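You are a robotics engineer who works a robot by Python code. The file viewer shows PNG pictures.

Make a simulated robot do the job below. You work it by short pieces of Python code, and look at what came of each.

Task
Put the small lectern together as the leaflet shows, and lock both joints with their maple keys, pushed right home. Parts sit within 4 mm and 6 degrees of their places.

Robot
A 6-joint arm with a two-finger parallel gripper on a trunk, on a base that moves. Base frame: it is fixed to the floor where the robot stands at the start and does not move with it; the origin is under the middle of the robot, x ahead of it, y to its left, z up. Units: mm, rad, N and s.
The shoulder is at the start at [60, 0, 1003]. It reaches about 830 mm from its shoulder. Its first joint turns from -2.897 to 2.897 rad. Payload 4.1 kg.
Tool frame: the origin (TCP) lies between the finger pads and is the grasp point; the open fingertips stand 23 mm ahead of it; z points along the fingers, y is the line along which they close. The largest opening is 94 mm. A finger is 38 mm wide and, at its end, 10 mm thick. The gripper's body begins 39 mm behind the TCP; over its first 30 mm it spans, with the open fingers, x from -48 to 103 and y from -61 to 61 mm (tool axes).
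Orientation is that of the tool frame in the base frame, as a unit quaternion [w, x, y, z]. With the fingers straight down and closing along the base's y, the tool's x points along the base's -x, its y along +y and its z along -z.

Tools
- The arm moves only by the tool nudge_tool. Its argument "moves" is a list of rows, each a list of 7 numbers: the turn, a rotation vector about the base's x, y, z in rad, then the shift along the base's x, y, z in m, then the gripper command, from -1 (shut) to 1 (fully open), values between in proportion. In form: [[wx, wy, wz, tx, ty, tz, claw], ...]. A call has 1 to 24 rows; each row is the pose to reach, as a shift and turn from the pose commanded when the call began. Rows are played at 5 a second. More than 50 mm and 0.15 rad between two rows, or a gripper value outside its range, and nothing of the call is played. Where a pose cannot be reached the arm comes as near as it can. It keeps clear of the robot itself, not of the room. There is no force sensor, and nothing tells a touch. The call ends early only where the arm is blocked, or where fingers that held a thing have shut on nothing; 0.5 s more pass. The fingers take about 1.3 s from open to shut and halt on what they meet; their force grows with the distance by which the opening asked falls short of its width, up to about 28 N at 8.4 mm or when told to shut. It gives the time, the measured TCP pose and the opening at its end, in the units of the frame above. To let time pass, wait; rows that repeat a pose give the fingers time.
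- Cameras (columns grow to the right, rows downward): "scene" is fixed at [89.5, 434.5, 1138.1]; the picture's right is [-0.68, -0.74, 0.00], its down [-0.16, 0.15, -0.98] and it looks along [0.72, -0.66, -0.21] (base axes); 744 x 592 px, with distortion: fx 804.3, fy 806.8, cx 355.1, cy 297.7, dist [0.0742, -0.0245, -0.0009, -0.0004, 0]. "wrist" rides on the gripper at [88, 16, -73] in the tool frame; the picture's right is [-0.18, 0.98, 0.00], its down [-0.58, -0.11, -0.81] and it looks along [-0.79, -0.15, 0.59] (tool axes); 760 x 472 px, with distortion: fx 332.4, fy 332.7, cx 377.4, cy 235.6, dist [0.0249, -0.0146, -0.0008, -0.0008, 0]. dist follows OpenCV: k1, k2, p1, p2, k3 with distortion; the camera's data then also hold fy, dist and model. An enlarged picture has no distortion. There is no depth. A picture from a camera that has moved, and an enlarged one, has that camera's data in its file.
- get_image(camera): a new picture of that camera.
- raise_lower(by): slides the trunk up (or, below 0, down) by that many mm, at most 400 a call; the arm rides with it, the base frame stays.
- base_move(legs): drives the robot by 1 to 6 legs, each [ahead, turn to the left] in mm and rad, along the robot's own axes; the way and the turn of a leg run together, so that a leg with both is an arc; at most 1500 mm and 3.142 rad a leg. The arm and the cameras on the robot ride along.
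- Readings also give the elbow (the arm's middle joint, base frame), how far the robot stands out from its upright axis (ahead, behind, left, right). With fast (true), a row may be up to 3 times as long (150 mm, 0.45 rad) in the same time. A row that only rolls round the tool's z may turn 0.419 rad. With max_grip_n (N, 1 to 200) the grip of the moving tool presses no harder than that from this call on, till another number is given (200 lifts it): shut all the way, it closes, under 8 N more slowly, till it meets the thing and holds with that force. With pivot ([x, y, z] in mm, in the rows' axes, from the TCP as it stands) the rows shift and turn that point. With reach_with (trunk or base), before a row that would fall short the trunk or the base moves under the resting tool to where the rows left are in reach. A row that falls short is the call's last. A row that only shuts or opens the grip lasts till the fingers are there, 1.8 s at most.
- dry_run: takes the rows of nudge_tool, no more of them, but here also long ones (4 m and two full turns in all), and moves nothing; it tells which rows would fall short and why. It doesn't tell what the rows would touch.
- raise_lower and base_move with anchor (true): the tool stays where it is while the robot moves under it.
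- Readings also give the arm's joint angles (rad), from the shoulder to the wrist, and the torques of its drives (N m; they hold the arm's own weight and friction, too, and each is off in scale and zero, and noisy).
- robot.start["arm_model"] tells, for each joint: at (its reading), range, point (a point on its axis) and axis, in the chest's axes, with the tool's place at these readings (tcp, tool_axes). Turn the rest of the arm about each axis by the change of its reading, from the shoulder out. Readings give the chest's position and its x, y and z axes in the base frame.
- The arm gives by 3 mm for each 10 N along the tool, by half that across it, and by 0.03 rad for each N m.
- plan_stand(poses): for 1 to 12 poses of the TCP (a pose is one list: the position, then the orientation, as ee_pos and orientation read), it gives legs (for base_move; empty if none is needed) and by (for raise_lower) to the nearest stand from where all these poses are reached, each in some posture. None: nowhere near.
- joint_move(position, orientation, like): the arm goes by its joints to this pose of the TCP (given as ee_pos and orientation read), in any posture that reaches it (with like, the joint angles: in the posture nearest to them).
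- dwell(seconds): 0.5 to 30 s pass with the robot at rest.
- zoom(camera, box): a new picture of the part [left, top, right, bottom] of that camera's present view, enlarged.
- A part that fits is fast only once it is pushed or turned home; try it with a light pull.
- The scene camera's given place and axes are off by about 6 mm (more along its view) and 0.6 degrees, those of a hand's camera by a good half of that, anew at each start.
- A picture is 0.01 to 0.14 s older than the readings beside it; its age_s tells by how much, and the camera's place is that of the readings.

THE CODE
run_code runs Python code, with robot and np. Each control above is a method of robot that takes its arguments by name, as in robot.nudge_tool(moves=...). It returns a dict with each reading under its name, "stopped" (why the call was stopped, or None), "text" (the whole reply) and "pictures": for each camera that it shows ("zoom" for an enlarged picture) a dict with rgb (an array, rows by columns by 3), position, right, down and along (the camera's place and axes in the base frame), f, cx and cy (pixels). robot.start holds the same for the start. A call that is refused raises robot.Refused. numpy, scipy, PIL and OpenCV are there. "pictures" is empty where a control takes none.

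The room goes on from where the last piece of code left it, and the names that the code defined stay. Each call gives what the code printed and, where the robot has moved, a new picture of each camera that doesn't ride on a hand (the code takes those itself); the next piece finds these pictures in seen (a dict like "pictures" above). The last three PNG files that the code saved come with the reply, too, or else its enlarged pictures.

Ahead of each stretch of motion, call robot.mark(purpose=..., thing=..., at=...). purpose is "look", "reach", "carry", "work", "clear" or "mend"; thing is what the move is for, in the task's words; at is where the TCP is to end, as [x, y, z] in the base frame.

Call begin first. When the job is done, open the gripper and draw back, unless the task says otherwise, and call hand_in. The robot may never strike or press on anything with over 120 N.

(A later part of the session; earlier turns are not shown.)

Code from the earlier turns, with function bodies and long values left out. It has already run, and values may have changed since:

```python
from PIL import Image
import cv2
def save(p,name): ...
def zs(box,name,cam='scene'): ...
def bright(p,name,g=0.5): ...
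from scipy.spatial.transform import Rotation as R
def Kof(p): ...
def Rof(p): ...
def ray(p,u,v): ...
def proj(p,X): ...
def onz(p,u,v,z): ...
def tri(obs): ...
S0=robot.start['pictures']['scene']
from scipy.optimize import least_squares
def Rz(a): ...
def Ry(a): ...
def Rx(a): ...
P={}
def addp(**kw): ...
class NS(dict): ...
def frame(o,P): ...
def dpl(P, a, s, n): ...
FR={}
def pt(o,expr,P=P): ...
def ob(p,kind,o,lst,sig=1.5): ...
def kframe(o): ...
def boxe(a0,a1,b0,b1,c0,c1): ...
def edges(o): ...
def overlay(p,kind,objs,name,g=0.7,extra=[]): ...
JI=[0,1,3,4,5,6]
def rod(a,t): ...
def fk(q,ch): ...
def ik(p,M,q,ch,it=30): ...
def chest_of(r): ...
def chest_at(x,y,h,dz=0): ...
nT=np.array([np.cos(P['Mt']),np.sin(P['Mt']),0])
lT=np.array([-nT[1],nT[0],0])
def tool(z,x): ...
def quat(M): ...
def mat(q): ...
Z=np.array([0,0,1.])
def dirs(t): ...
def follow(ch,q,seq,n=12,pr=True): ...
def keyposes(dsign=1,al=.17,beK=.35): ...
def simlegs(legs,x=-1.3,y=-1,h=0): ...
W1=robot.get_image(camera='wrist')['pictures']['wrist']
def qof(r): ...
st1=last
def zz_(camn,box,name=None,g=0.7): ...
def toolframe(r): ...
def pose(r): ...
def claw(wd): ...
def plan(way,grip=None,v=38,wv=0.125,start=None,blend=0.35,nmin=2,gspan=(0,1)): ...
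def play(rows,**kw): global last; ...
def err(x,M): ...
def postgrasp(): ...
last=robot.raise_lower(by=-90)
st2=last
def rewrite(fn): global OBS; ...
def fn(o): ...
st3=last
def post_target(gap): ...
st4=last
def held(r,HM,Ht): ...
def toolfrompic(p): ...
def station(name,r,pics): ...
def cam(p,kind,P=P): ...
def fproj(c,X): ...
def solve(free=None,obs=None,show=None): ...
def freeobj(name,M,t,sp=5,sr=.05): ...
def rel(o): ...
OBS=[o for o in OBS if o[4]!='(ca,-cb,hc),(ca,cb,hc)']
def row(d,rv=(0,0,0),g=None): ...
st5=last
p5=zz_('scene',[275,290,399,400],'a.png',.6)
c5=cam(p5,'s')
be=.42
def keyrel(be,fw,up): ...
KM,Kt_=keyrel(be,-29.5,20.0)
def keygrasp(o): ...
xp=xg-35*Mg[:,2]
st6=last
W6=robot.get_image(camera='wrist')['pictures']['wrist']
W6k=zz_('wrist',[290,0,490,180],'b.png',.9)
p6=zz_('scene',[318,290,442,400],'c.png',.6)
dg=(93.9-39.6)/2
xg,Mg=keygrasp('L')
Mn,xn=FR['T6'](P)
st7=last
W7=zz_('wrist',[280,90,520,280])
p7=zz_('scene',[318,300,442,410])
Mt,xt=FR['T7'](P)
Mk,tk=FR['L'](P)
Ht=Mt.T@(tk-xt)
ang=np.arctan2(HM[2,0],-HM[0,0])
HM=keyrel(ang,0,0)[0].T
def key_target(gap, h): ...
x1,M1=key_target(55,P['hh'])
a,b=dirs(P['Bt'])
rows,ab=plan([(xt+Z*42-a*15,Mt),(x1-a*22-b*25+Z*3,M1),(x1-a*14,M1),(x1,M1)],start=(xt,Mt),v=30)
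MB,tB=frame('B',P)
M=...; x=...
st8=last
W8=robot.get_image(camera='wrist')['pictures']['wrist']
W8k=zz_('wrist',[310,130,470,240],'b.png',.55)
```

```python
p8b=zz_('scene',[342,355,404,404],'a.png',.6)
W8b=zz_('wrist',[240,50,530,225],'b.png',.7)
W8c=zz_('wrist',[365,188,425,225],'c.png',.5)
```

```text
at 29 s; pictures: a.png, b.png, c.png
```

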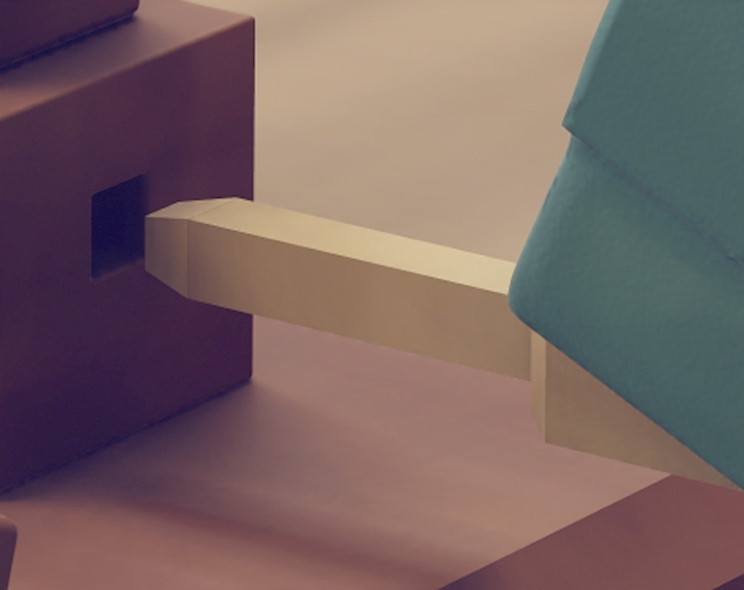

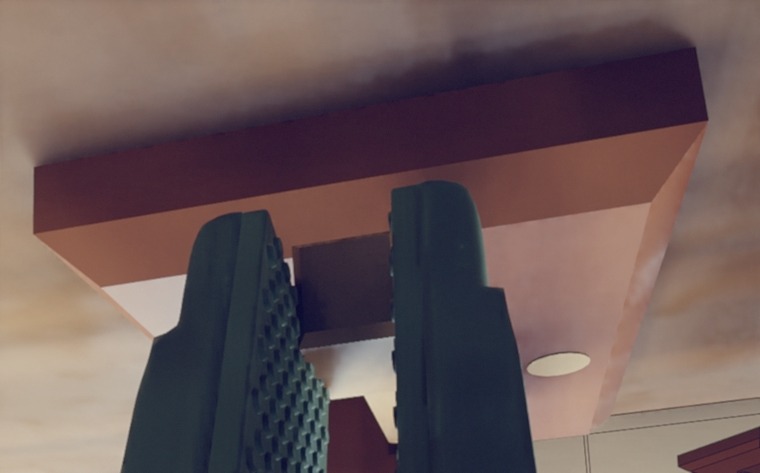

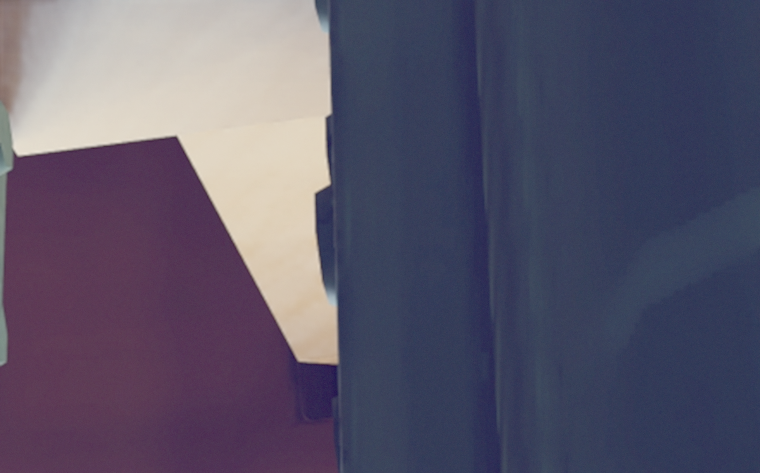

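```python
Mt,xt=FR['T8'](P); freeobj('L8',Mt@HM,xt+Mt@Ht,2,.02)
ob(p8b,'s','L8',[('kL,kts,kts',145,216),('kL,kts,-kts',145,270),('kL-ktl,ks,ks+ks2',187,218),('kL-ktl,ks,-ks-ks2',187,298),('kL-ktl,-ks,ks+ks2',238,197),('-kc,kw,-kh',545,442),('0,ks,-ks-ks2',529,380),('(0,ks,ks+ks2),(9,ks,ks+ks2)',507,294),('(0,-ks,ks+ks2),(9,-ks,ks+ks2)',514,263)],2)
ob(p8b,'s','B',[('-ca,hs,hh+hs',91,195),('-ca,-hs,hh+hs',146,173),('-ca,hs,hh-hs',91,281),('-ca,-cb,hc',255,17),('-ca,-cb,h2',253,377)],2)
ob(W8c,'w','L8',[('kL-ktl,-ks,ks+ks2',298,362),('(0,-ks,ks+ks2),(9,-ks,ks+ks2)',177,136),('(-kc,-kw,kh),(-kc,kw,kh)',177,136),('(-kc,-kw,kh),(-kc,kw,kh)',20,156)],2.5)
ob(W8c,'w','B',[('-ca,-hs,hh+hs',300,423)],2.5)
ob(W8k,'w','L8',[('-kl+kc,-kw,kh',226,219),('-kl+kc,-kw,-kh',214,50),('-kl,-kw+kci,kh-kci',234,193)])
ob(W8b,'w','B',[('-pa,-pb,0',34,167),('-pa,-pb,h1',33,234),('-pa,pb,0',696,46),('-pa,pb,h1',708,121),('-pa+ci,pb-ci,h2',650,203),('-pa+ci,-pb+ci,h2',102,287)])
solve(show=['B','h','c','k','T8'])
M,t=rel('L8'); print('head',t,'tip',t+M@[P['kL'],0,0],'hh',P['hh'],'rot',np.round(R.from_matrix(M).as_rotvec(),4).tolist())
```

```text
Bx=789.6±0.4; By=-175±0.2; Bt=0.1922±0.002; ca=26.63±0.1; cb=22.76±0.1; hc=59.96±0.2; h2=22.23±0.1; h1=14.19±0.2; ci=8.896±0.1; hh=44.06±0.1; hs=4.381±0.06; kw=7.965±0.06; kh=7.934±0.05; kl=28.29±0.3; kc=2.739±0.1; kci=1.546±0.07; ks=4.108±0.08; kL=47.81±0.2; ktl=6.061±0.1; kts=2.731±0.06; ks2=-0.1151±0.1; T8_0=0.3903±0.6; T8_1=-0.4232±0.2; T8_2=0.4068±0.3; T8_3=-5.183e-05±0.002; T8_4=-0.0003412±0.002; T8_5=-1.926e-06±0.002
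rms 0.6973648658195061
  big s K 0,kw-kci,-kh+kci (423, 314) [2.65 2.82]
  big s L8 0,ks,-ks-ks2 (529, 380) [11.95  3.51]
  big w L8 -kl,-kw+kci,kh-kci (234, 193) [ 0.3  -3.83]
head [-80.86   1.99  44.88] tip [-33.06   1.34  44.8 ] hh 44.055207722468914 rot [-0.0026, 0.0018, -0.0135]
at 29 s; pictures: none, as the robot has not moved
```

```python
OBS=[o for o in OBS if not(o[2]=='L8' and o[4]=='0,ks,-ks-ks2')]
solve(show=['B'])
Mt,xt=FR['T8'](P); Mk,tk=FR['L8'](P); HM=Mt.T@Mk; Ht=Mt.T@(tk-xt)
def rowto(x,M,xt,Mt,g=None): return row(x-xt,R.from_matrix(M@Mt.T).as_rotvec(),g)
rows=[rowto(*key_target(g,P['hh']),xt,Mt) for g in (53,51,48,45,42,38,34,30,26,23)]
print(np.round(rows[0],4).tolist())
play(rows); err(*key_target(23,P['hh'])); st9=last
p9=zz_('scene',[310,330,434,429]); overlay(p9,'s','B','a.png',.6)
W9k=zz_('wrist',[310,130,470,240],'b.png',.55)
```

```text
Bx=789.6±0.4; By=-175±0.2; Bt=0.1921±0.002
rms 0.6325986053727123
  big s K 0,kw-kci,-kh+kci (423, 314) [3.11 2.45]
[0.0042, -0.0003, 0.0109, 0.0019, -0.002, -0.0008, -1.0]
10 rows; stopped: None | t 31.3 pos [710.5, -191.3, 857.5] q [0.209, -0.099, 0.973, 0.021] w 14.8 
  J [0.066, 0.021, 0.0, 2.314, 0.155, 0.391, -0.279] tau [-1.15, -8.02, 1.15, -7.16, 0.31, -0.41, 0.05] chest [270.4, -229.3, 914.4]
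  off by [-1.65 -0.94 -0.86] rot [-0.0025, -0.0004, 0.0085]
at 31 s; pictures: scene, a.png, b.png
```

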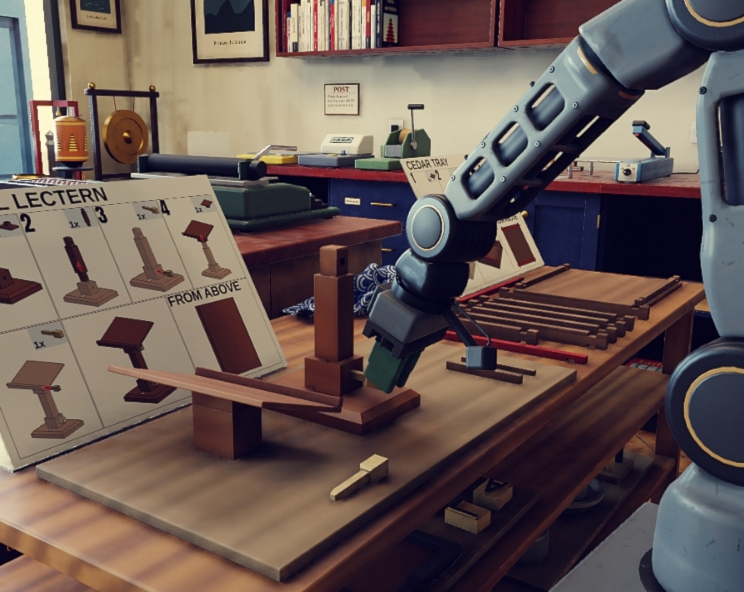

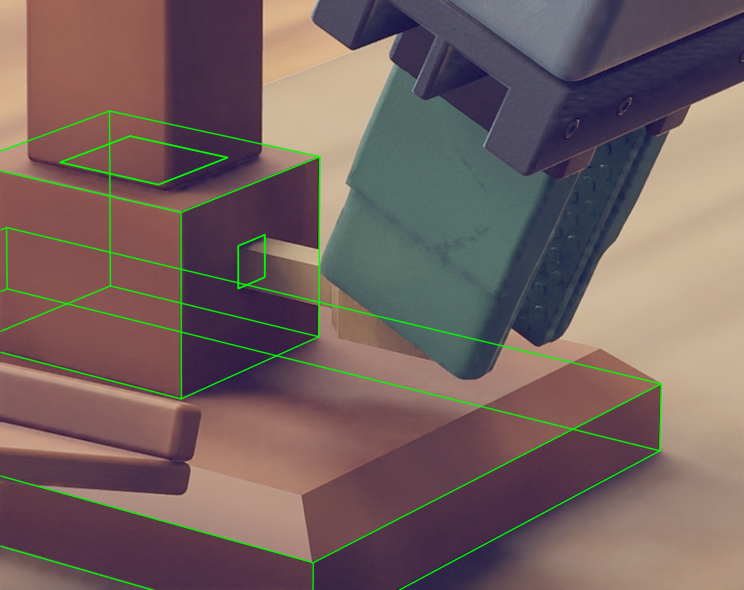

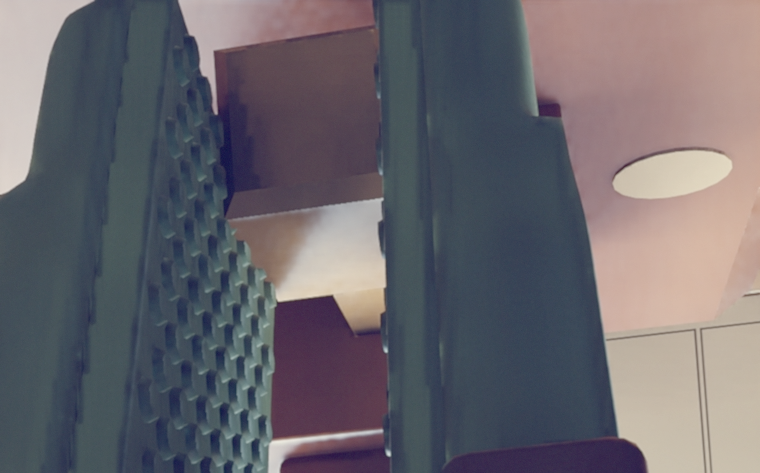

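```python
a,b=dirs(P['Bt'])
robot.mark(purpose='work',thing='maple key for the lower joint',at=key_target(0,P['hh'])[0].tolist())
play([row(a*d) for d in (4,9,14,18,21,23,24.5)]); err(*key_target(0,P['hh'])); st10=last
p10=zz_('scene',[310,330,434,429]); overlay(p10,'s','B','a.png',.6)
p10b=zz_('scene',[330,355,392,404],'b.png',.55)
W10k=zz_('wrist',[310,130,470,240],'c.png',.55)
c=cam(p10b,'s'); print([ (g,fproj(c,pt('B',f'-ca-kc-{g},kw,hh-kh'))) for g in (0,1,2)])
```

```text
7 rows; stopped: None | t 32.9 pos [734.3, -187.4, 856.7] q [0.209, -0.1, 0.973, 0.021] w 14.8 
  J [0.058, 0.087, 0.0, 2.232, 0.141, 0.407, -0.257] tau [-2.1, -7.87, 0.97, -8.75, 0.34, -0.88, -0.04] chest [270.0, -229.4, 914.4]
  off by [-0.43 -1.43 -1.66] rot [-0.0029, -0.0005, 0.0105]
[(0, array([233.51, 330.19])), (1, array([241.76, 332.19])), (2, array([250.02, 334.2 ]))]
at 33 s; pictures: scene, a.png, b.png, c.png
```

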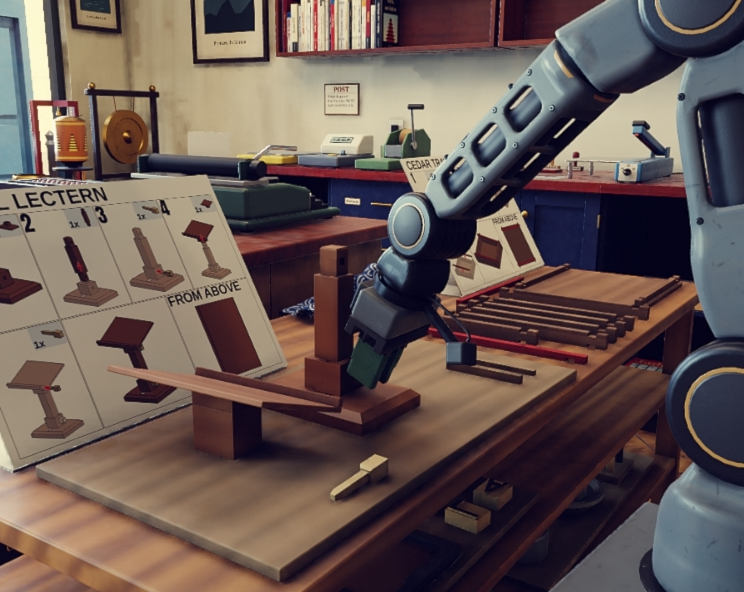

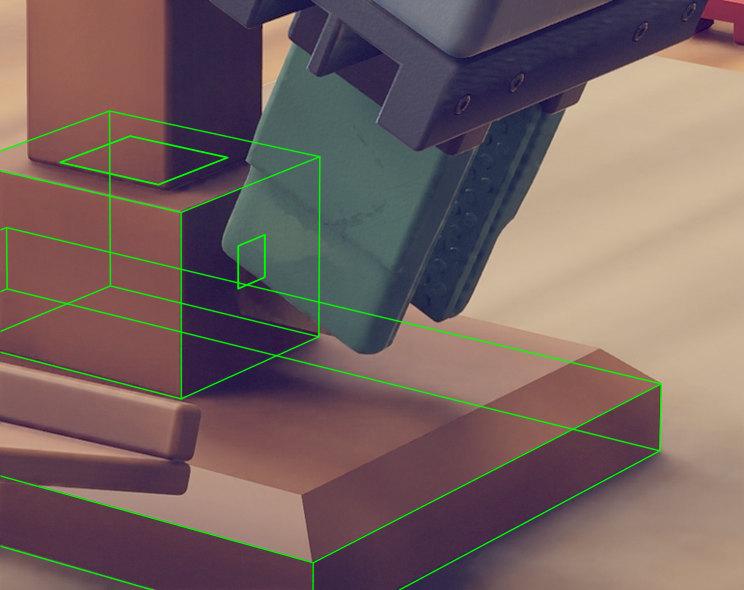

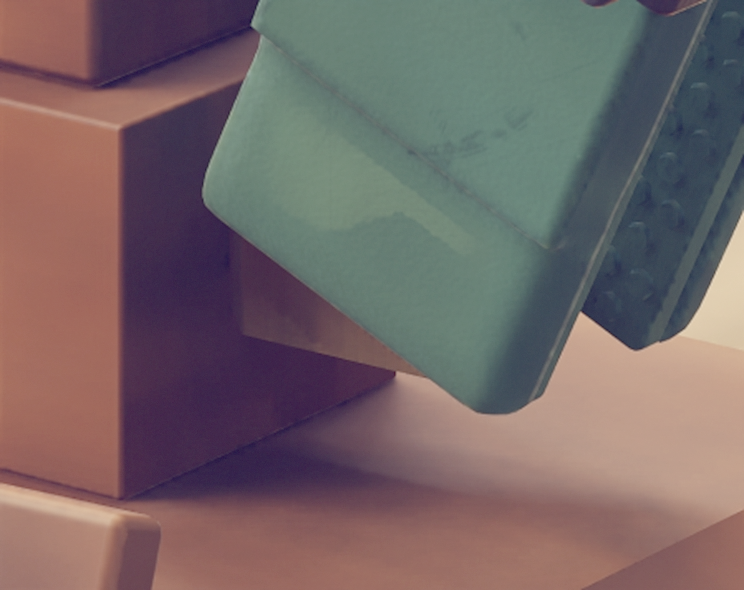

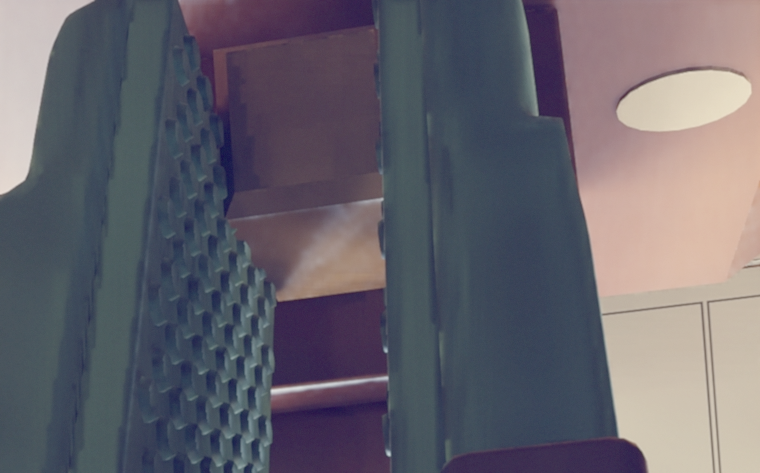

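```python
def dforce(r1,r0,off=np.zeros(3)):
    x,M,ax,ps=fk(qof(r1),chest_of(r1)); J=np.cross(ax,x+M@off-ps); dt=(np.array(r1['joint torques'])-r0['joint torques'])[JI]
    wt=1/np.array([.3,.35,.3,.1,.1,.05]); return np.linalg.lstsq(J/1000*wt[:,None],dt*wt,rcond=None)[0]
def shift(p1,p0,box):
    l,t,r_,b_=box; A=cv2.cvtColor(p0['rgb'],cv2.COLOR_RGB2GRAY).astype(np.float32);B=cv2.cvtColor(p1['rgb'],cv2.COLOR_RGB2GRAY).astype(np.float32)
    m=min(40,l,t,A.shape[1]-r_,A.shape[0]-b_); res=cv2.matchTemplate(B[t-m:b_+m,l-m:r_+m],A[t:b_,l:r_],cv2.TM_CCOEFF_NORMED); j,i=np.unravel_index(res.argmax(),res.shape)
    f=lambda a,b,c:(a-c)/(2*(a-2*b+c))
    try: return np.array([i-m+f(*res[j,i-1:i+2]),j-m+f(*res[j-1:j+2,i]),res.max()])
    except Exception: return np.array([i-m,j-m,res.max()])
print('force so far',dforce(st10,st9,Ht))
play([row(a*d+b*.3+Z*.3) for d in (1.5,2.5)]); err(*key_target(0,P['hh'])); st11=last
print('more force',dforce(st11,st10,Ht))
p11=zz_('scene',[310,330,434,429]); p11b=zz_('scene',[330,355,392,404],'b.png',.55); W11k=zz_('wrist',[310,130,470,240],'c.png',.55)
print('base',shift(p11,p10,(260,460,380,570)),'key',shift(p11b,p10b,(225,300,290,360)),'finger',shift(p11b,p10b,(430,350,580,430)),'key in hand',shift(W11k,W10k,(235,170,370,230)))
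```

```text
force so far [ 3.44  2.39 -0.45]
2 rows; stopped: None | t 33.6 pos [735.6, -185.6, 856.7] q [0.207, -0.099, 0.973, 0.02] w 14.8 
  J [0.056, 0.094, 0.0, 2.222, 0.134, 0.412, -0.248] tau [-2.34, -7.86, 1.07, -8.54, 0.29, -1.15, 0.02] chest [268.4, -229.1, 913.5]
  off by [ 0.87  0.37 -1.66] rot [-0.0048, 0.0033, 0.0082]
more force [ 1.44  0.19 -0.86]
base [-5.2 -3.9  1. ] key [-16.95  -7.83   0.96] finger [-15.69  -8.06   1.  ] key in hand [-0.51  0.07  0.99]
at 34 s; pictures: scene, b.png, c.png
```

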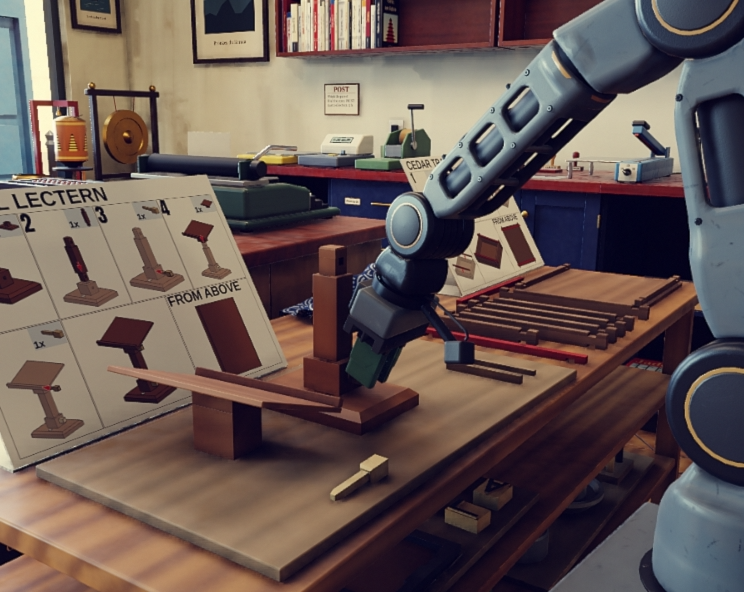

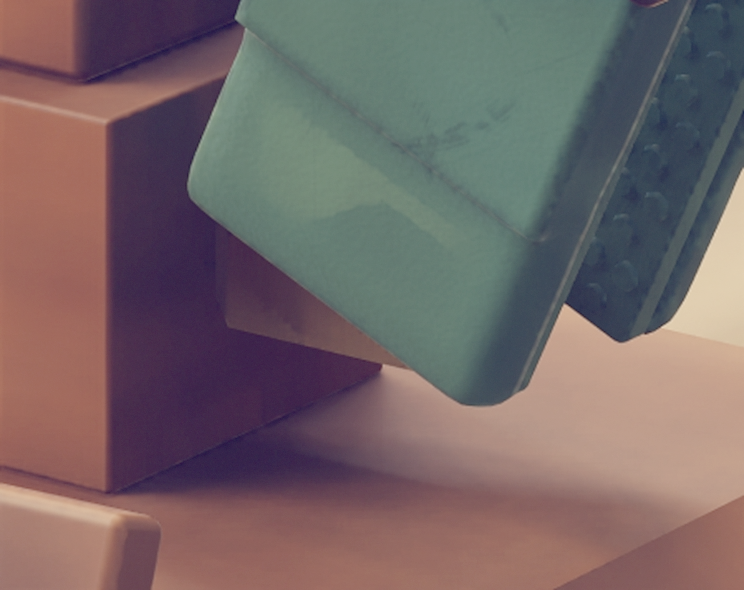

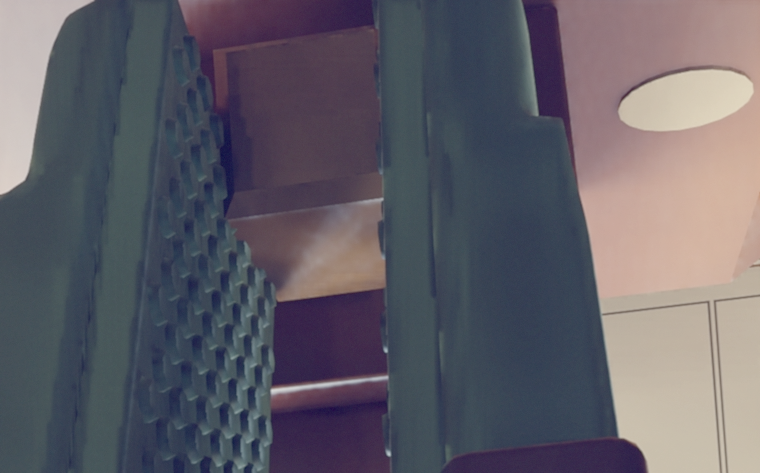

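```python
def stretch(p,name,lo=1,hi=99):
    g=p['rgb'].astype(float); a_,b_=np.percentile(g,lo),np.percentile(g,hi); Image.fromarray((255*np.clip((g-a_)/(b_-a_),0,1)**.7).astype(np.uint8)).save(name)
def zavg(camn,box,n=5):
    ps=[zz_(camn,box) for _ in range(n)]; p=dict(ps[0]); p['rgb']=np.mean([q['rgb'].astype(float) for q in ps],0); return p
p11c=zavg('scene',[335,362,371,399]); stretch(p11c,'a.png',1,90)
W11b=zavg('wrist',[330,120,470,245]); stretch(W11b,'b.png',1,80)
W11=robot.get_image(camera='wrist')['pictures']['wrist']; save(W11,'c.png')
```

```text
at 34 s; pictures: a.png, b.png, c.png
```

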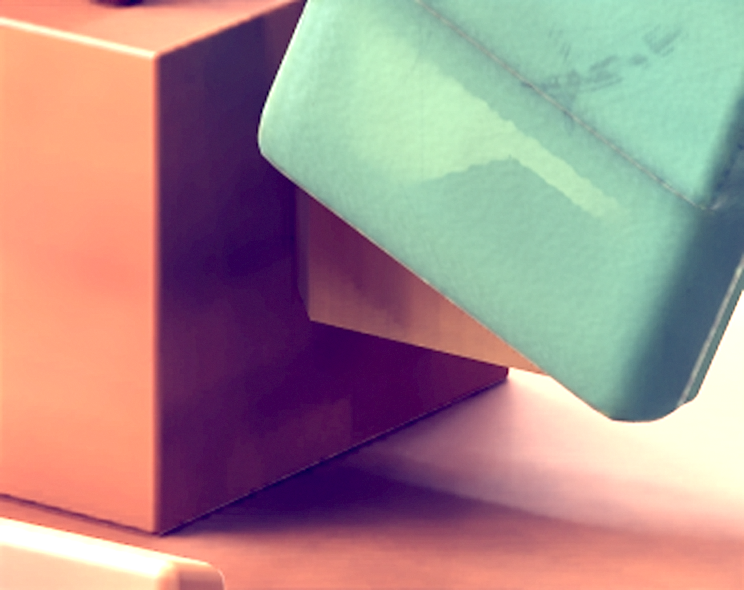

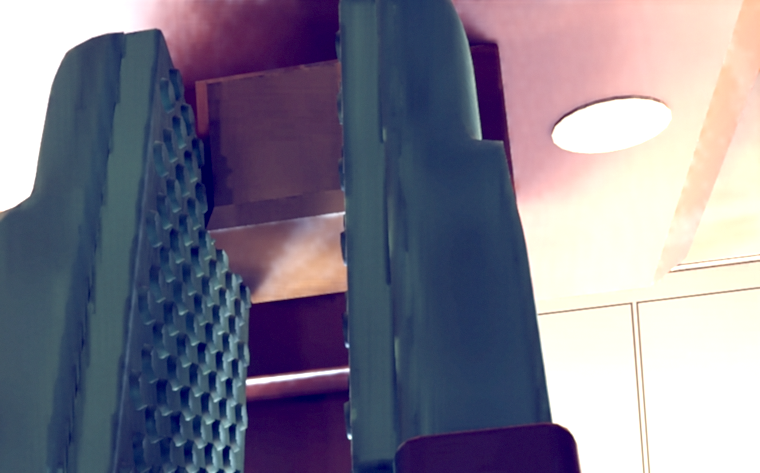

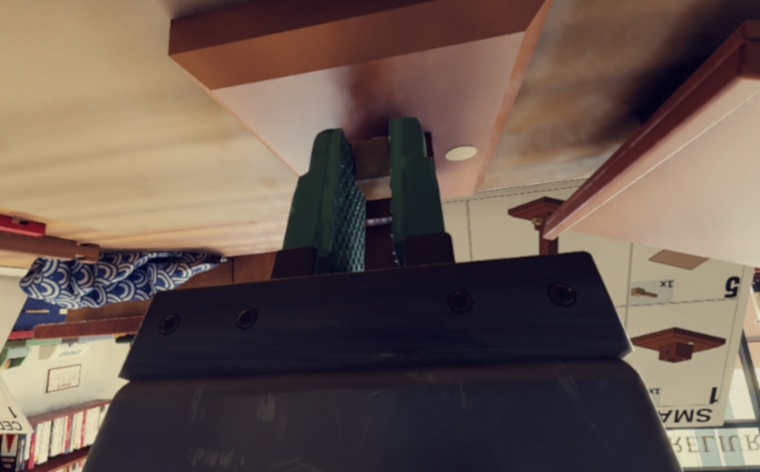

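```python
robot.mark(purpose='work',thing='maple key for the lower joint',at=(pose(last)[0]-4*a).tolist())
play([row(-a*d) for d in (1.5,3,4)]); st12=last
print('force',dforce(st12,st9,Ht))
p12=zz_('scene',[310,330,434,429]); p12b=zz_('scene',[330,355,392,404],'b.png',.55); W12k=zz_('wrist',[310,130,470,240],'c.png',.55)
print('base',shift(p12,p11,(260,460,380,570)),'collar',shift(p12b,p11b,(60,100,150,160)),'key',shift(p12b,p11b,(210,295,275,355)),'finger',shift(p12b,p11b,(430,350,580,430)),'key in hand',shift(W12k,W11k,(235,170,370,230)))
```

```text
3 rows; stopped: None | t 34.4 pos [735.1, -187.2, 855.9] q [0.209, -0.097, 0.973, 0.019] w 14.8 
  J [0.056, 0.089, 0.0, 2.231, 0.134, 0.407, -0.248] tau [-1.32, -9.52, 0.93, -7.53, 0.36, -0.22, -0.01] chest [269.1, -230.0, 913.6]
force [-3.2   0.26  4.05]
base [-0.12  0.04  1.  ] collar [ 0.17 -0.16  0.99] key [5.2  3.73 0.97] finger [4.7  5.13 1.  ] key in hand [ 0.52 -0.15  0.99]
at 34 s; pictures: scene, b.png, c.png
```

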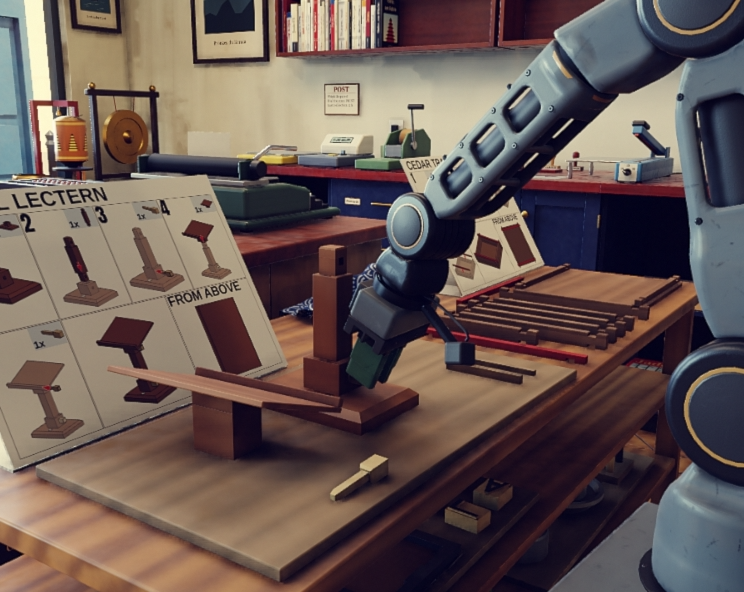

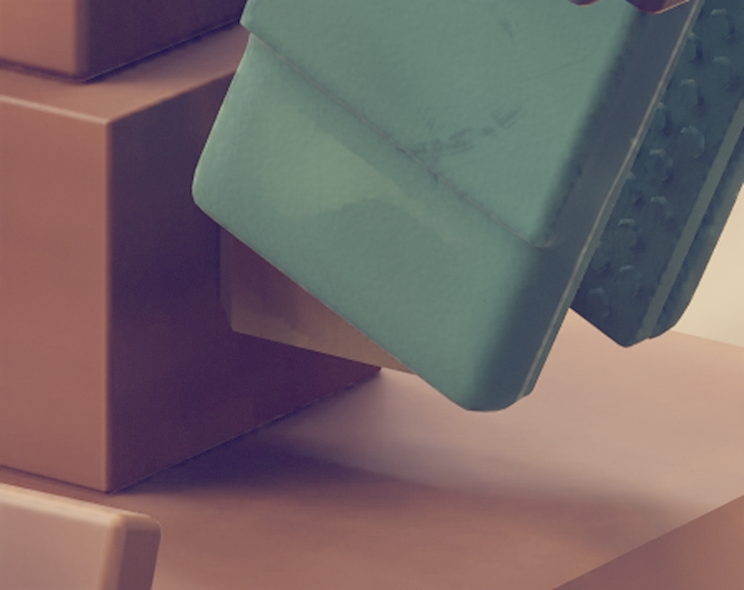

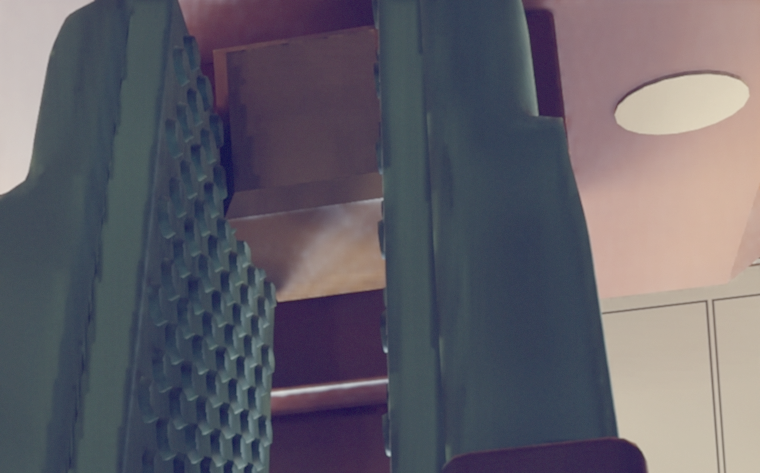

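```python
play([row(-a*d) for d in (1.5,2.5)]); st13=last
print('force',dforce(st13,st9,Ht),dforce(st13,st12,Ht))
p13=zz_('scene',[310,330,434,429]); p13b=zz_('scene',[330,355,392,404],'b.png',.55); W13k=zz_('wrist',[310,130,470,240],'c.png',.55)
print('base',shift(p13,p12,(260,460,380,570)),'collar',shift(p13b,p12b,(60,100,150,160)),'key',shift(p13b,p12b,(210,295,275,355)),'finger',shift(p13b,p12b,(430,350,580,430)),'key in hand',shift(W13k,W12k,(235,170,370,230)))
```

```text
2 rows; stopped: None | t 35.1 pos [730.2, -187.9, 857.2] q [0.209, -0.098, 0.973, 0.019] w 14.8 
  J [0.058, 0.08, 0.0, 2.241, 0.138, 0.407, -0.253] tau [-1.42, -8.92, 0.99, -7.74, 0.22, -0.31, 0.03] chest [269.0, -230.0, 913.7]
force [-1.74  0.18  2.65] [ 1.46 -0.09 -1.42]
base [0. 0. 1.] collar [-0.07 -0.03  1.  ] key [30.65  5.25  0.91] finger [31.99  5.34  1.  ] key in hand [-0.79  0.11  0.99]
at 35 s; pictures: scene, b.png, c.png
```

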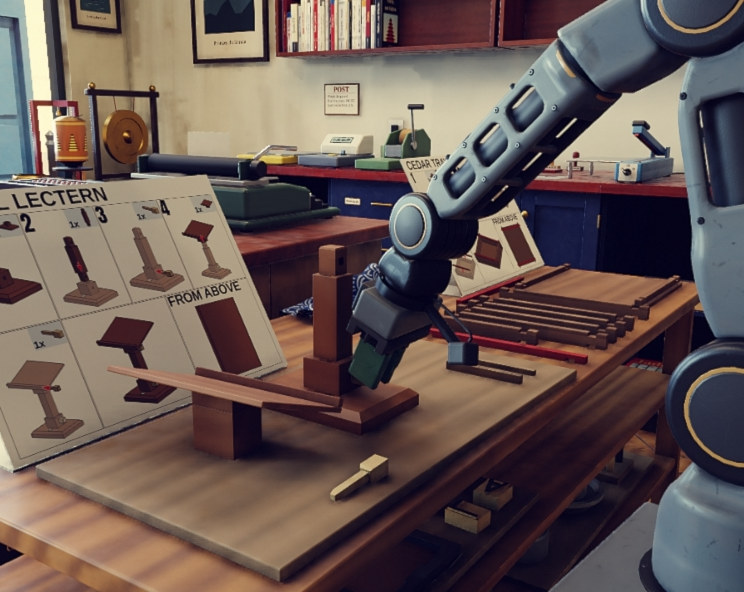

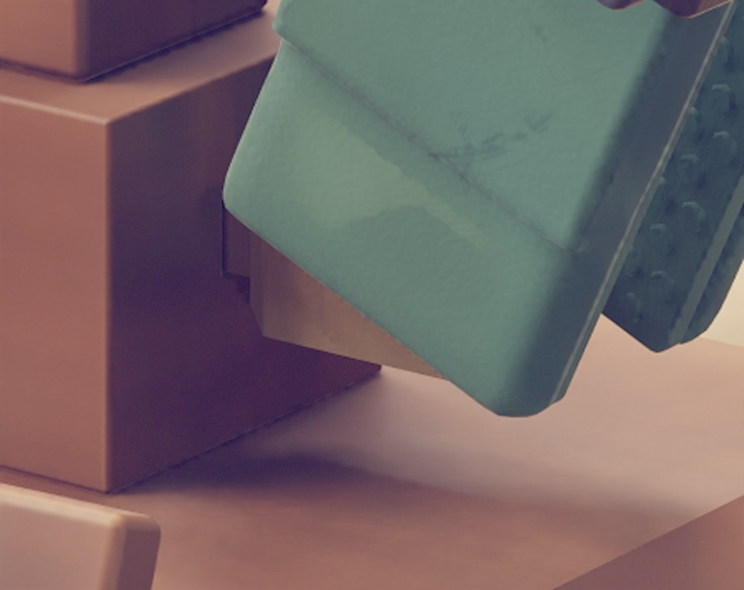

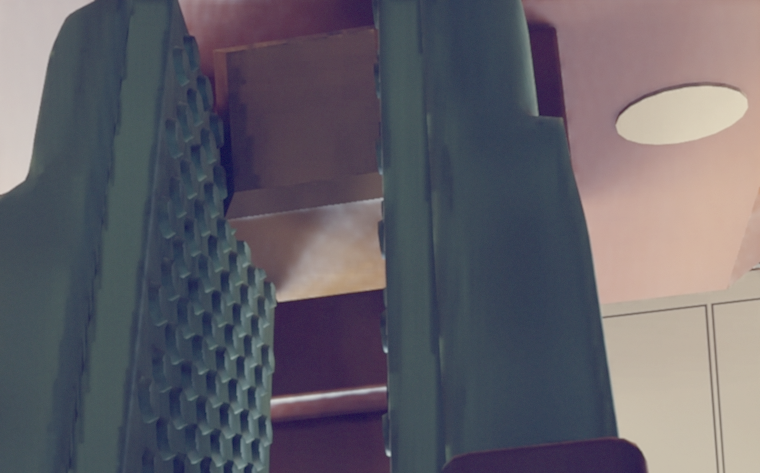

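```python
robot.mark(purpose='work',thing='maple key for the lower joint',at=pose(st11)[0].tolist())
up=Z*.4
play([row(a*d+up) for d in (-10,-28,-42,-45,-42,-36,-28,-19,-10,-3,1.5)]); st14=last
def keystate(tag):
    pb=zz_('scene',[330,355,392,404],'b.png',.55); pw=zz_('scene',[310,330,434,429])
    c_=shift(pb,p11b,(60,100,150,160)); f_=shift(pb,p11b,(430,350,580,430)); k_=shift(pb,p11b,(220,305,275,355))
    print(tag,'collar',c_,'finger',f_,'key',k_,'out mm',(k_[0]-c_[0])/8.25,'base',shift(pw,p11,(260,460,380,570)),'F',dforce(last,st14,Ht)); return pb
p14b=keystate('cmd -2.6')
```

```text
11 rows; stopped: None | t 37.6 pos [734.6, -185.6, 856.9] q [0.208, -0.098, 0.973, 0.019] w 14.8 
  J [0.056, 0.086, 0.0, 2.234, 0.136, 0.408, -0.25] tau [-1.36, -8.94, 0.83, -7.55, 0.32, -0.4, -0.01] chest [269.1, -230.0, 913.7]
cmd -2.6 collar [0.29 0.46 0.98] finger [19.52  7.59  1.  ] key [19.74  6.74  0.96] out mm 2.3574494087334834 base [-0.27  0.37  1.  ] F [0. 0. 0.]
at 38 s; pictures: scene, b.png
```

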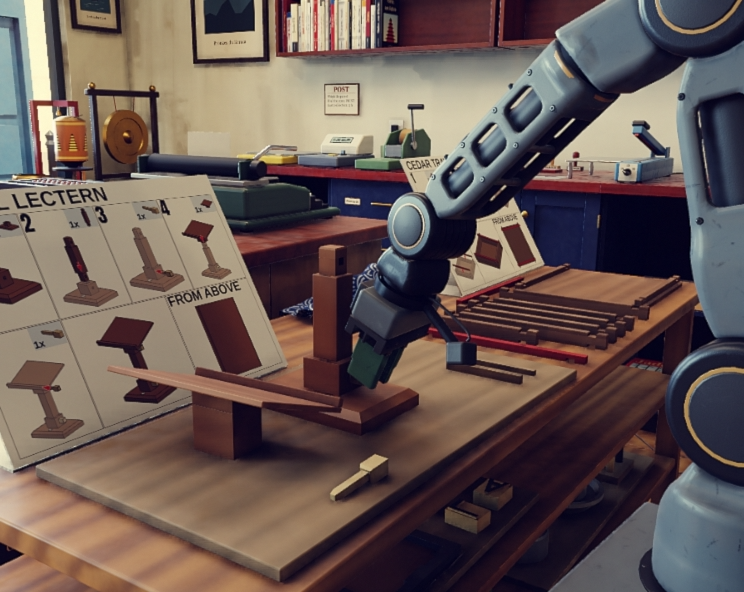

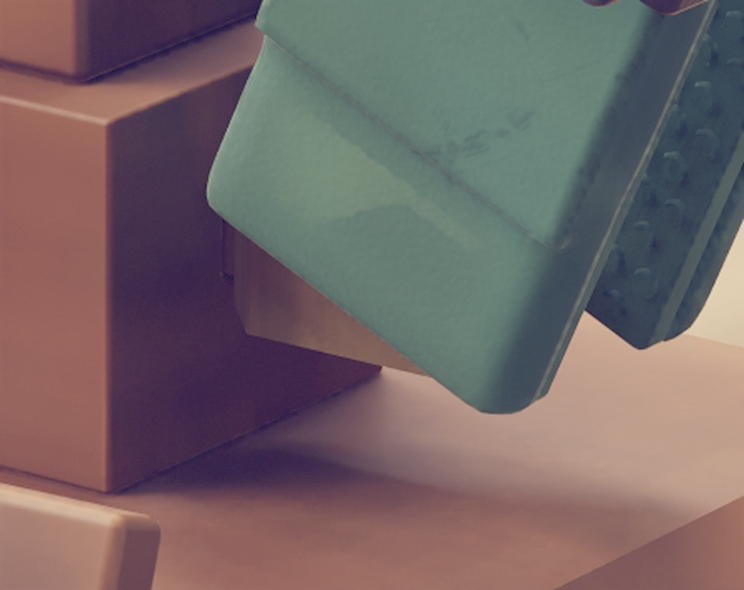

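```python
play([row(a*2.4+Z*.2)]); p15b=keystate('cmd 0'); st15=last
play([row(a*1.3),row(a*2.6)]); p16b=keystate('cmd +2.6'); st16=last
p16c=zavg('scene',[335,362,371,399]); stretch(p16c,'a.png',1,90)
```

```text
1 rows; stopped: None | t 38.0 pos [735.6, -185.9, 858.2] q [0.208, -0.097, 0.973, 0.019] w 14.8 
  J [0.054, 0.093, 0.0, 2.227, 0.131, 0.408, -0.244] tau [-1.87, -9.64, 1.04, -7.41, 0.35, -0.42, -0.02] chest [269.0, -230.0, 913.7]
cmd 0 collar [0.42 0.47 0.98] finger [-2.82  3.9   1.  ] key [-1.35  2.91  0.97] out mm -0.21424489310293487 base [-0.27  0.37  1.  ] F [-0.94  0.86  1.34]
2 rows; stopped: None | t 38.9 pos [735.1, -186.5, 856.9] q [0.207, -0.099, 0.973, 0.019] w 14.8 
  J [0.056, 0.096, 0.0, 2.22, 0.133, 0.414, -0.244] tau [-1.64, -9.57, 1.03, -8.6, 0.29, -0.91, 0.02] chest [268.7, -230.0, 913.7]
cmd +2.6 collar [-8.28 -1.99  1.  ] finger [-11.67  -1.27   1.  ] key [-9.52 -1.27  0.97] out mm -0.1512871872295033 base [-4.14 -1.14  1.  ] F [2.18 0.47 0.88]
at 39 s; pictures: scene, b.png, a.png
```

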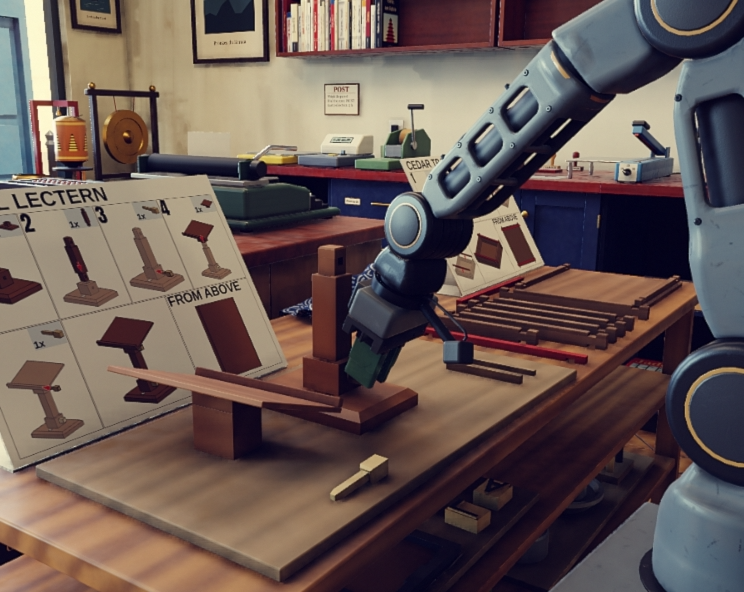

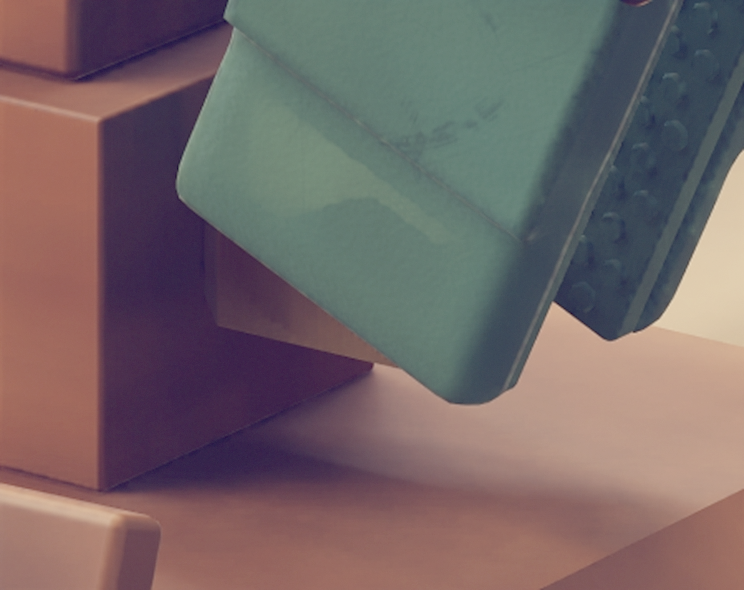

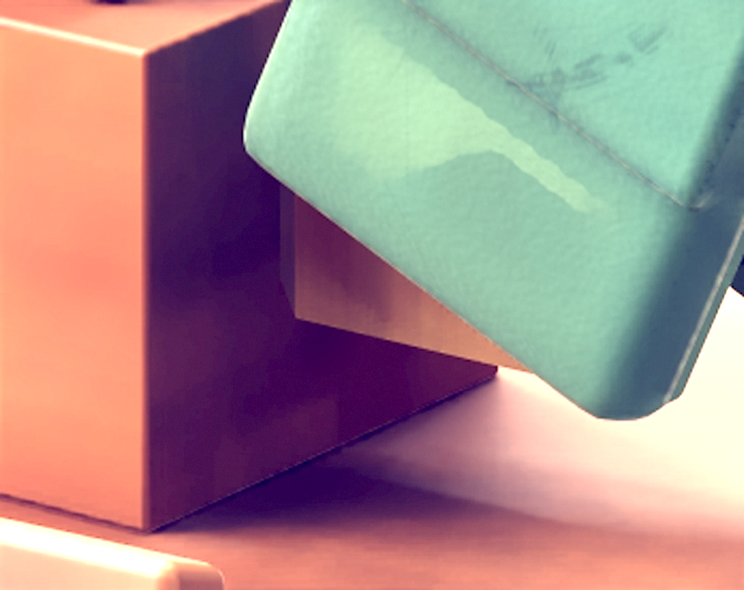

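```python
HIST=[robot.start,st1,st2,st3,st4,st5,st6,st7,st8,st9,st13,st14]
for r in HIST: print(r['robot x, y, heading'],r['chest position'],r['chest axes'][0],r['trunk travel left (down, up)'],r['elbow'])
def chn(r):
    x,y,h=r['robot x, y, heading']; return chest_at(x,y,h,-433-r['trunk travel left (down, up)'][0])
def chn2(r,v):
    if r is robot.start: return chn(r)
    return chest_at(270.6+v[0],-230+v[1],.122+v[2],-433-r['trunk travel left (down, up)'][0])
def resj(v):
    out=[]
    for r in HIST:
        x,M,ax,ps=fk(qof(r)+v[:6],chn2(r,v[6:9])); a_,b_=pose(r); x=x+M@v[9:12]+Z*v[12]
        out+=list((x-a_)/.8)+list(R.from_matrix(M@b_.T).as_rotvec()/.003)
    return np.r_[out,v[:6]/.03,v[6:8]/2,v[8]/.005,v[9:]/2]
rj=least_squares(resj,np.zeros(13)); VJ=rj.x; print(np.round(VJ,4).tolist()); print(rj.fun[:6*len(HIST)].reshape(-1,6))
```

```text
[-1.3, -1.0, 0.0] [11.3, -0.4, 1004.8] [0.9999, 0.0, -0.0115] [-433.0, 157.0] [121.4, -73.3, 1300.9]
[270.6, -232.4, 0.118] [269.7, -231.0, 1003.0] [0.9925, 0.1224, 0.0002] [-433.0, 157.0] [410.2, -293.7, 1298.7]
[270.6, -232.4, 0.118] [270.4, -229.4, 914.4] [0.9925, 0.1223, 0.0001] [-343.0, 247.0] [488.5, -289.5, 1172.8]
[270.6, -232.4, 0.118] [270.5, -229.4, 914.4] [0.9925, 0.1224, 0.0] [-343.0, 247.0] [516.1, -297.2, 1153.9]
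[270.6, -232.4, 0.118] [270.4, -229.4, 914.4] [0.9925, 0.1223, 0.0001] [-343.0, 247.0] [525.8, -276.5, 1149.1]
[270.6, -232.3, 0.118] [270.1, -229.3, 914.6] [0.9925, 0.1223, 0.0005] [-343.0, 247.0] [546.3, -279.4, 1138.2]
[270.6, -232.4, 0.118] [270.4, -229.4, 914.4] [0.9925, 0.1223, 0.0002] [-343.0, 247.0] [456.8, -245.6, 1198.7]
[270.6, -232.4, 0.118] [270.5, -229.4, 914.4] [0.9925, 0.1223, 0.0] [-343.0, 247.0] [477.9, -248.4, 1190.1]
[270.6, -232.4, 0.118] [270.3, -229.4, 914.4] [0.9925, 0.1223, 0.0002] [-343.0, 247.0] [340.5, -219.8, 1225.4]
[270.6, -232.4, 0.118] [270.4, -229.3, 914.4] [0.9925, 0.1223, 0.0001] [-343.0, 247.0] [372.6, -220.0, 1223.1]
[270.6, -232.3, 0.118] [269.0, -230.0, 913.7] [0.9925, 0.1224, 0.0001] [-343.0, 247.0] [389.2, -219.7, 1222.6]
[270.6, -232.4, 0.118] [269.1, -230.0, 913.7] [0.9925, 0.1223, 0.0] [-343.0, 247.0] [392.3, -217.4, 1216.7]
[-0.0154, 0.0114, -0.0128, -0.0001, 0.0002, 0.0044, -6.5779, -0.8151, -0.0123, -0.716, 0.0945, 0.5947, 2.0507]
[[-6.36  1.75  2.92 -0.34 -4.07  4.06]
 [ 1.   -1.42 -0.45 -0.2   0.73 -0.88]
 [ 0.91  0.49 -1.37  0.96 -0.25 -0.  ]
 [ 0.08 -0.38 -1.27  0.79  0.44 -0.23]
 [-1.63 -0.72 -0.84 -0.02  0.66  0.19]
 [-1.07 -0.52 -0.9  -0.8   0.65 -0.02]
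 [ 0.86 -0.29 -1.35 -0.02 -0.01  0.02]
 [-0.23 -0.34 -0.46 -0.02 -0.43  0.21]
 [ 0.15 -0.46  1.68  0.31  0.08 -0.87]
 [ 0.84  1.63  0.    0.23 -0.52  0.1 ]
 [ 1.73  2.    0.71  1.25  0.69  0.25]
 [-1.32  0.17  0.92  1.26  0.09  0.47]]
at 39 s; pictures: none, as the robot has not moved
```

```python
HIST=HIST[1:]
rj=least_squares(resj,np.zeros(13)); VJ=rj.x; print(np.round(VJ,4).tolist(), np.sqrt((rj.fun[:6*len(HIST)]**2).mean()))
def chnow(dz=0): 
    M,t=chn2(last,VJ[6:9]); return M,t+Z*(VJ[12]+dz)
def qnow(): return qof(last)+VJ[:6]
SG=50
def deskgrasp(sign,Mo=None,to=None,back=0):
    if Mo is None: Mo,to=frame('D',P)
    s=np.array([0,np.cos(P['ds']),np.sin(P['ds'])]); return Mo@np.array(dpl(P,0,SG+back,-P['dt']/2))+to, Mo@tool(-s,[sign,0,0])
Bc=np.array([P['Bx'],P['By'],P['zm']])+2.5*a
def deskplace(sign,gap,back=0): return deskgrasp(sign,Rz(P['Bt']+np.pi),Bc+Z*(P['hc']+2*P['bl']+gap),back)
for sign,qa,qb in [(1,[-.64,.83,1.3,2.18,-1.82,.75],[.55,.55,1.3,1.05,1.96,-.47]),(-1,[-.64,.83,1.3,-.96,1.82,.75],[.55,.55,1.3,-2.09,-1.96,-.47])]:
    for dz in (0,60,120,200):
        print(sign,dz,'pre',ik(*deskgrasp(sign,back=55),np.array(qa),chnow(dz))[0],'pick',ik(*deskgrasp(sign),np.array(qa),chnow(dz))[0])
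        print('      above',ik(*deskplace(sign,50),np.array(qb),chnow(dz))[0],'in',ik(*deskplace(sign,0),np.array(qb),chnow(dz))[0],'out',ik(*deskplace(sign,0,52),np.array(qb),chnow(dz))[0])
print(tri([(cam(S0,'s'),207,175),(cam(W1,'w'),645,398)]),tri([(cam(S0,'s'),207,175),(cam(W1,'w'),645,398)])[0]@np.c_[nT,lT,Z])
```

```text
[0.0, 0.0017, -0.0032, -0.0008, 0.0002, 0.0013, -2.9344, 0.1601, 0.0002, -0.0222, -0.6529, -0.372, 0.3201] 0.5904616346507602
1 0 pre [-0.78  0.96  1.04  2.19 -1.94  0.67] pick [-0.7   0.88  1.25  2.18 -1.82  0.74]
      above [ 0.44  0.54  1.19  1.11  1.98 -0.35] in [ 0.44  0.57  1.3   1.06  1.91 -0.48] out [ 0.51  0.65  1.11  1.07  2.03 -0.41]
1 60 pre [-0.78  1.06  1.05  2.22 -1.88  0.76] pick [-0.7   0.99  1.24  2.2  -1.76  0.83]
      above [ 0.44  0.57  1.32  1.06  1.9  -0.5 ] in [ 0.44  0.62  1.4   1.02  1.84 -0.61] out [ 0.51  0.69  1.23  1.01  1.95 -0.56]
1 120 pre [-0.78  1.18  1.01  2.24 -1.83  0.82] pick [-0.7   1.12  1.2   2.21 -1.71  0.89]
      above [ 0.44  0.63  1.41  1.02  1.83 -0.63] in [ 0.44  0.7   1.45  1.    1.77 -0.73] out [ 0.51  0.76  1.3   0.97  1.88 -0.68]
1 200 pre [-0.78  1.38  0.87  2.25 -1.79  0.88] pick [-0.7   1.32  1.06  2.22 -1.67  0.95]
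      above [ 0.44  0.75  1.46  0.99  1.73 -0.78] in [ 0.44  0.84  1.47  0.98  1.68 -0.86] out [ 0.51  0.88  1.33  0.93  1.78 -0.82]
-1 0 pre [-0.78  0.96  1.04 -0.95  1.95  0.67] pick [-0.7   0.88  1.25 -0.96  1.82  0.74]
      above [ 0.44  0.54  1.19 -2.03 -1.98 -0.35] in [ 0.44  0.57  1.3  -2.08 -1.91 -0.48] out [ 0.51  0.65  1.11 -2.07 -2.03 -0.42]
-1 60 pre [-0.78  1.06  1.05 -0.92  1.88  0.76] pick [-0.7   0.99  1.24 -0.94  1.76  0.83]
      above [ 0.44  0.57  1.32 -2.09 -1.9  -0.5 ] in [ 0.44  0.62  1.4  -2.12 -1.84 -0.61] out [ 0.51  0.69  1.23 -2.13 -1.95 -0.56]
-1 120 pre [-0.78  1.18  1.01 -0.9   1.83  0.82] pick [-0.7   1.12  1.2  -0.93  1.71  0.89]
      above [ 0.44  0.63  1.41 -2.12 -1.83 -0.63] in [ 0.44  0.7   1.45 -2.15 -1.77 -0.73] out [ 0.51  0.76  1.3  -2.17 -1.88 -0.68]
-1 200 pre [-0.78  1.38  0.87 -0.89  1.79  0.87] pick [-0.7   1.32  1.06 -0.93  1.67  0.95]
      above [ 0.44  0.75  1.46 -2.15 -1.73 -0.78] in [ 0.44  0.84  1.47 -2.17 -1.68 -0.86] out [ 0.51  0.88  1.33 -2.21 -1.78 -0.82]
(array([1067.5 , -185.74, 1050.38]), [0.5, 0.5]) [1009.51 -393.64 1050.38]
at 39 s; pictures: none, as the robot has not moved
```

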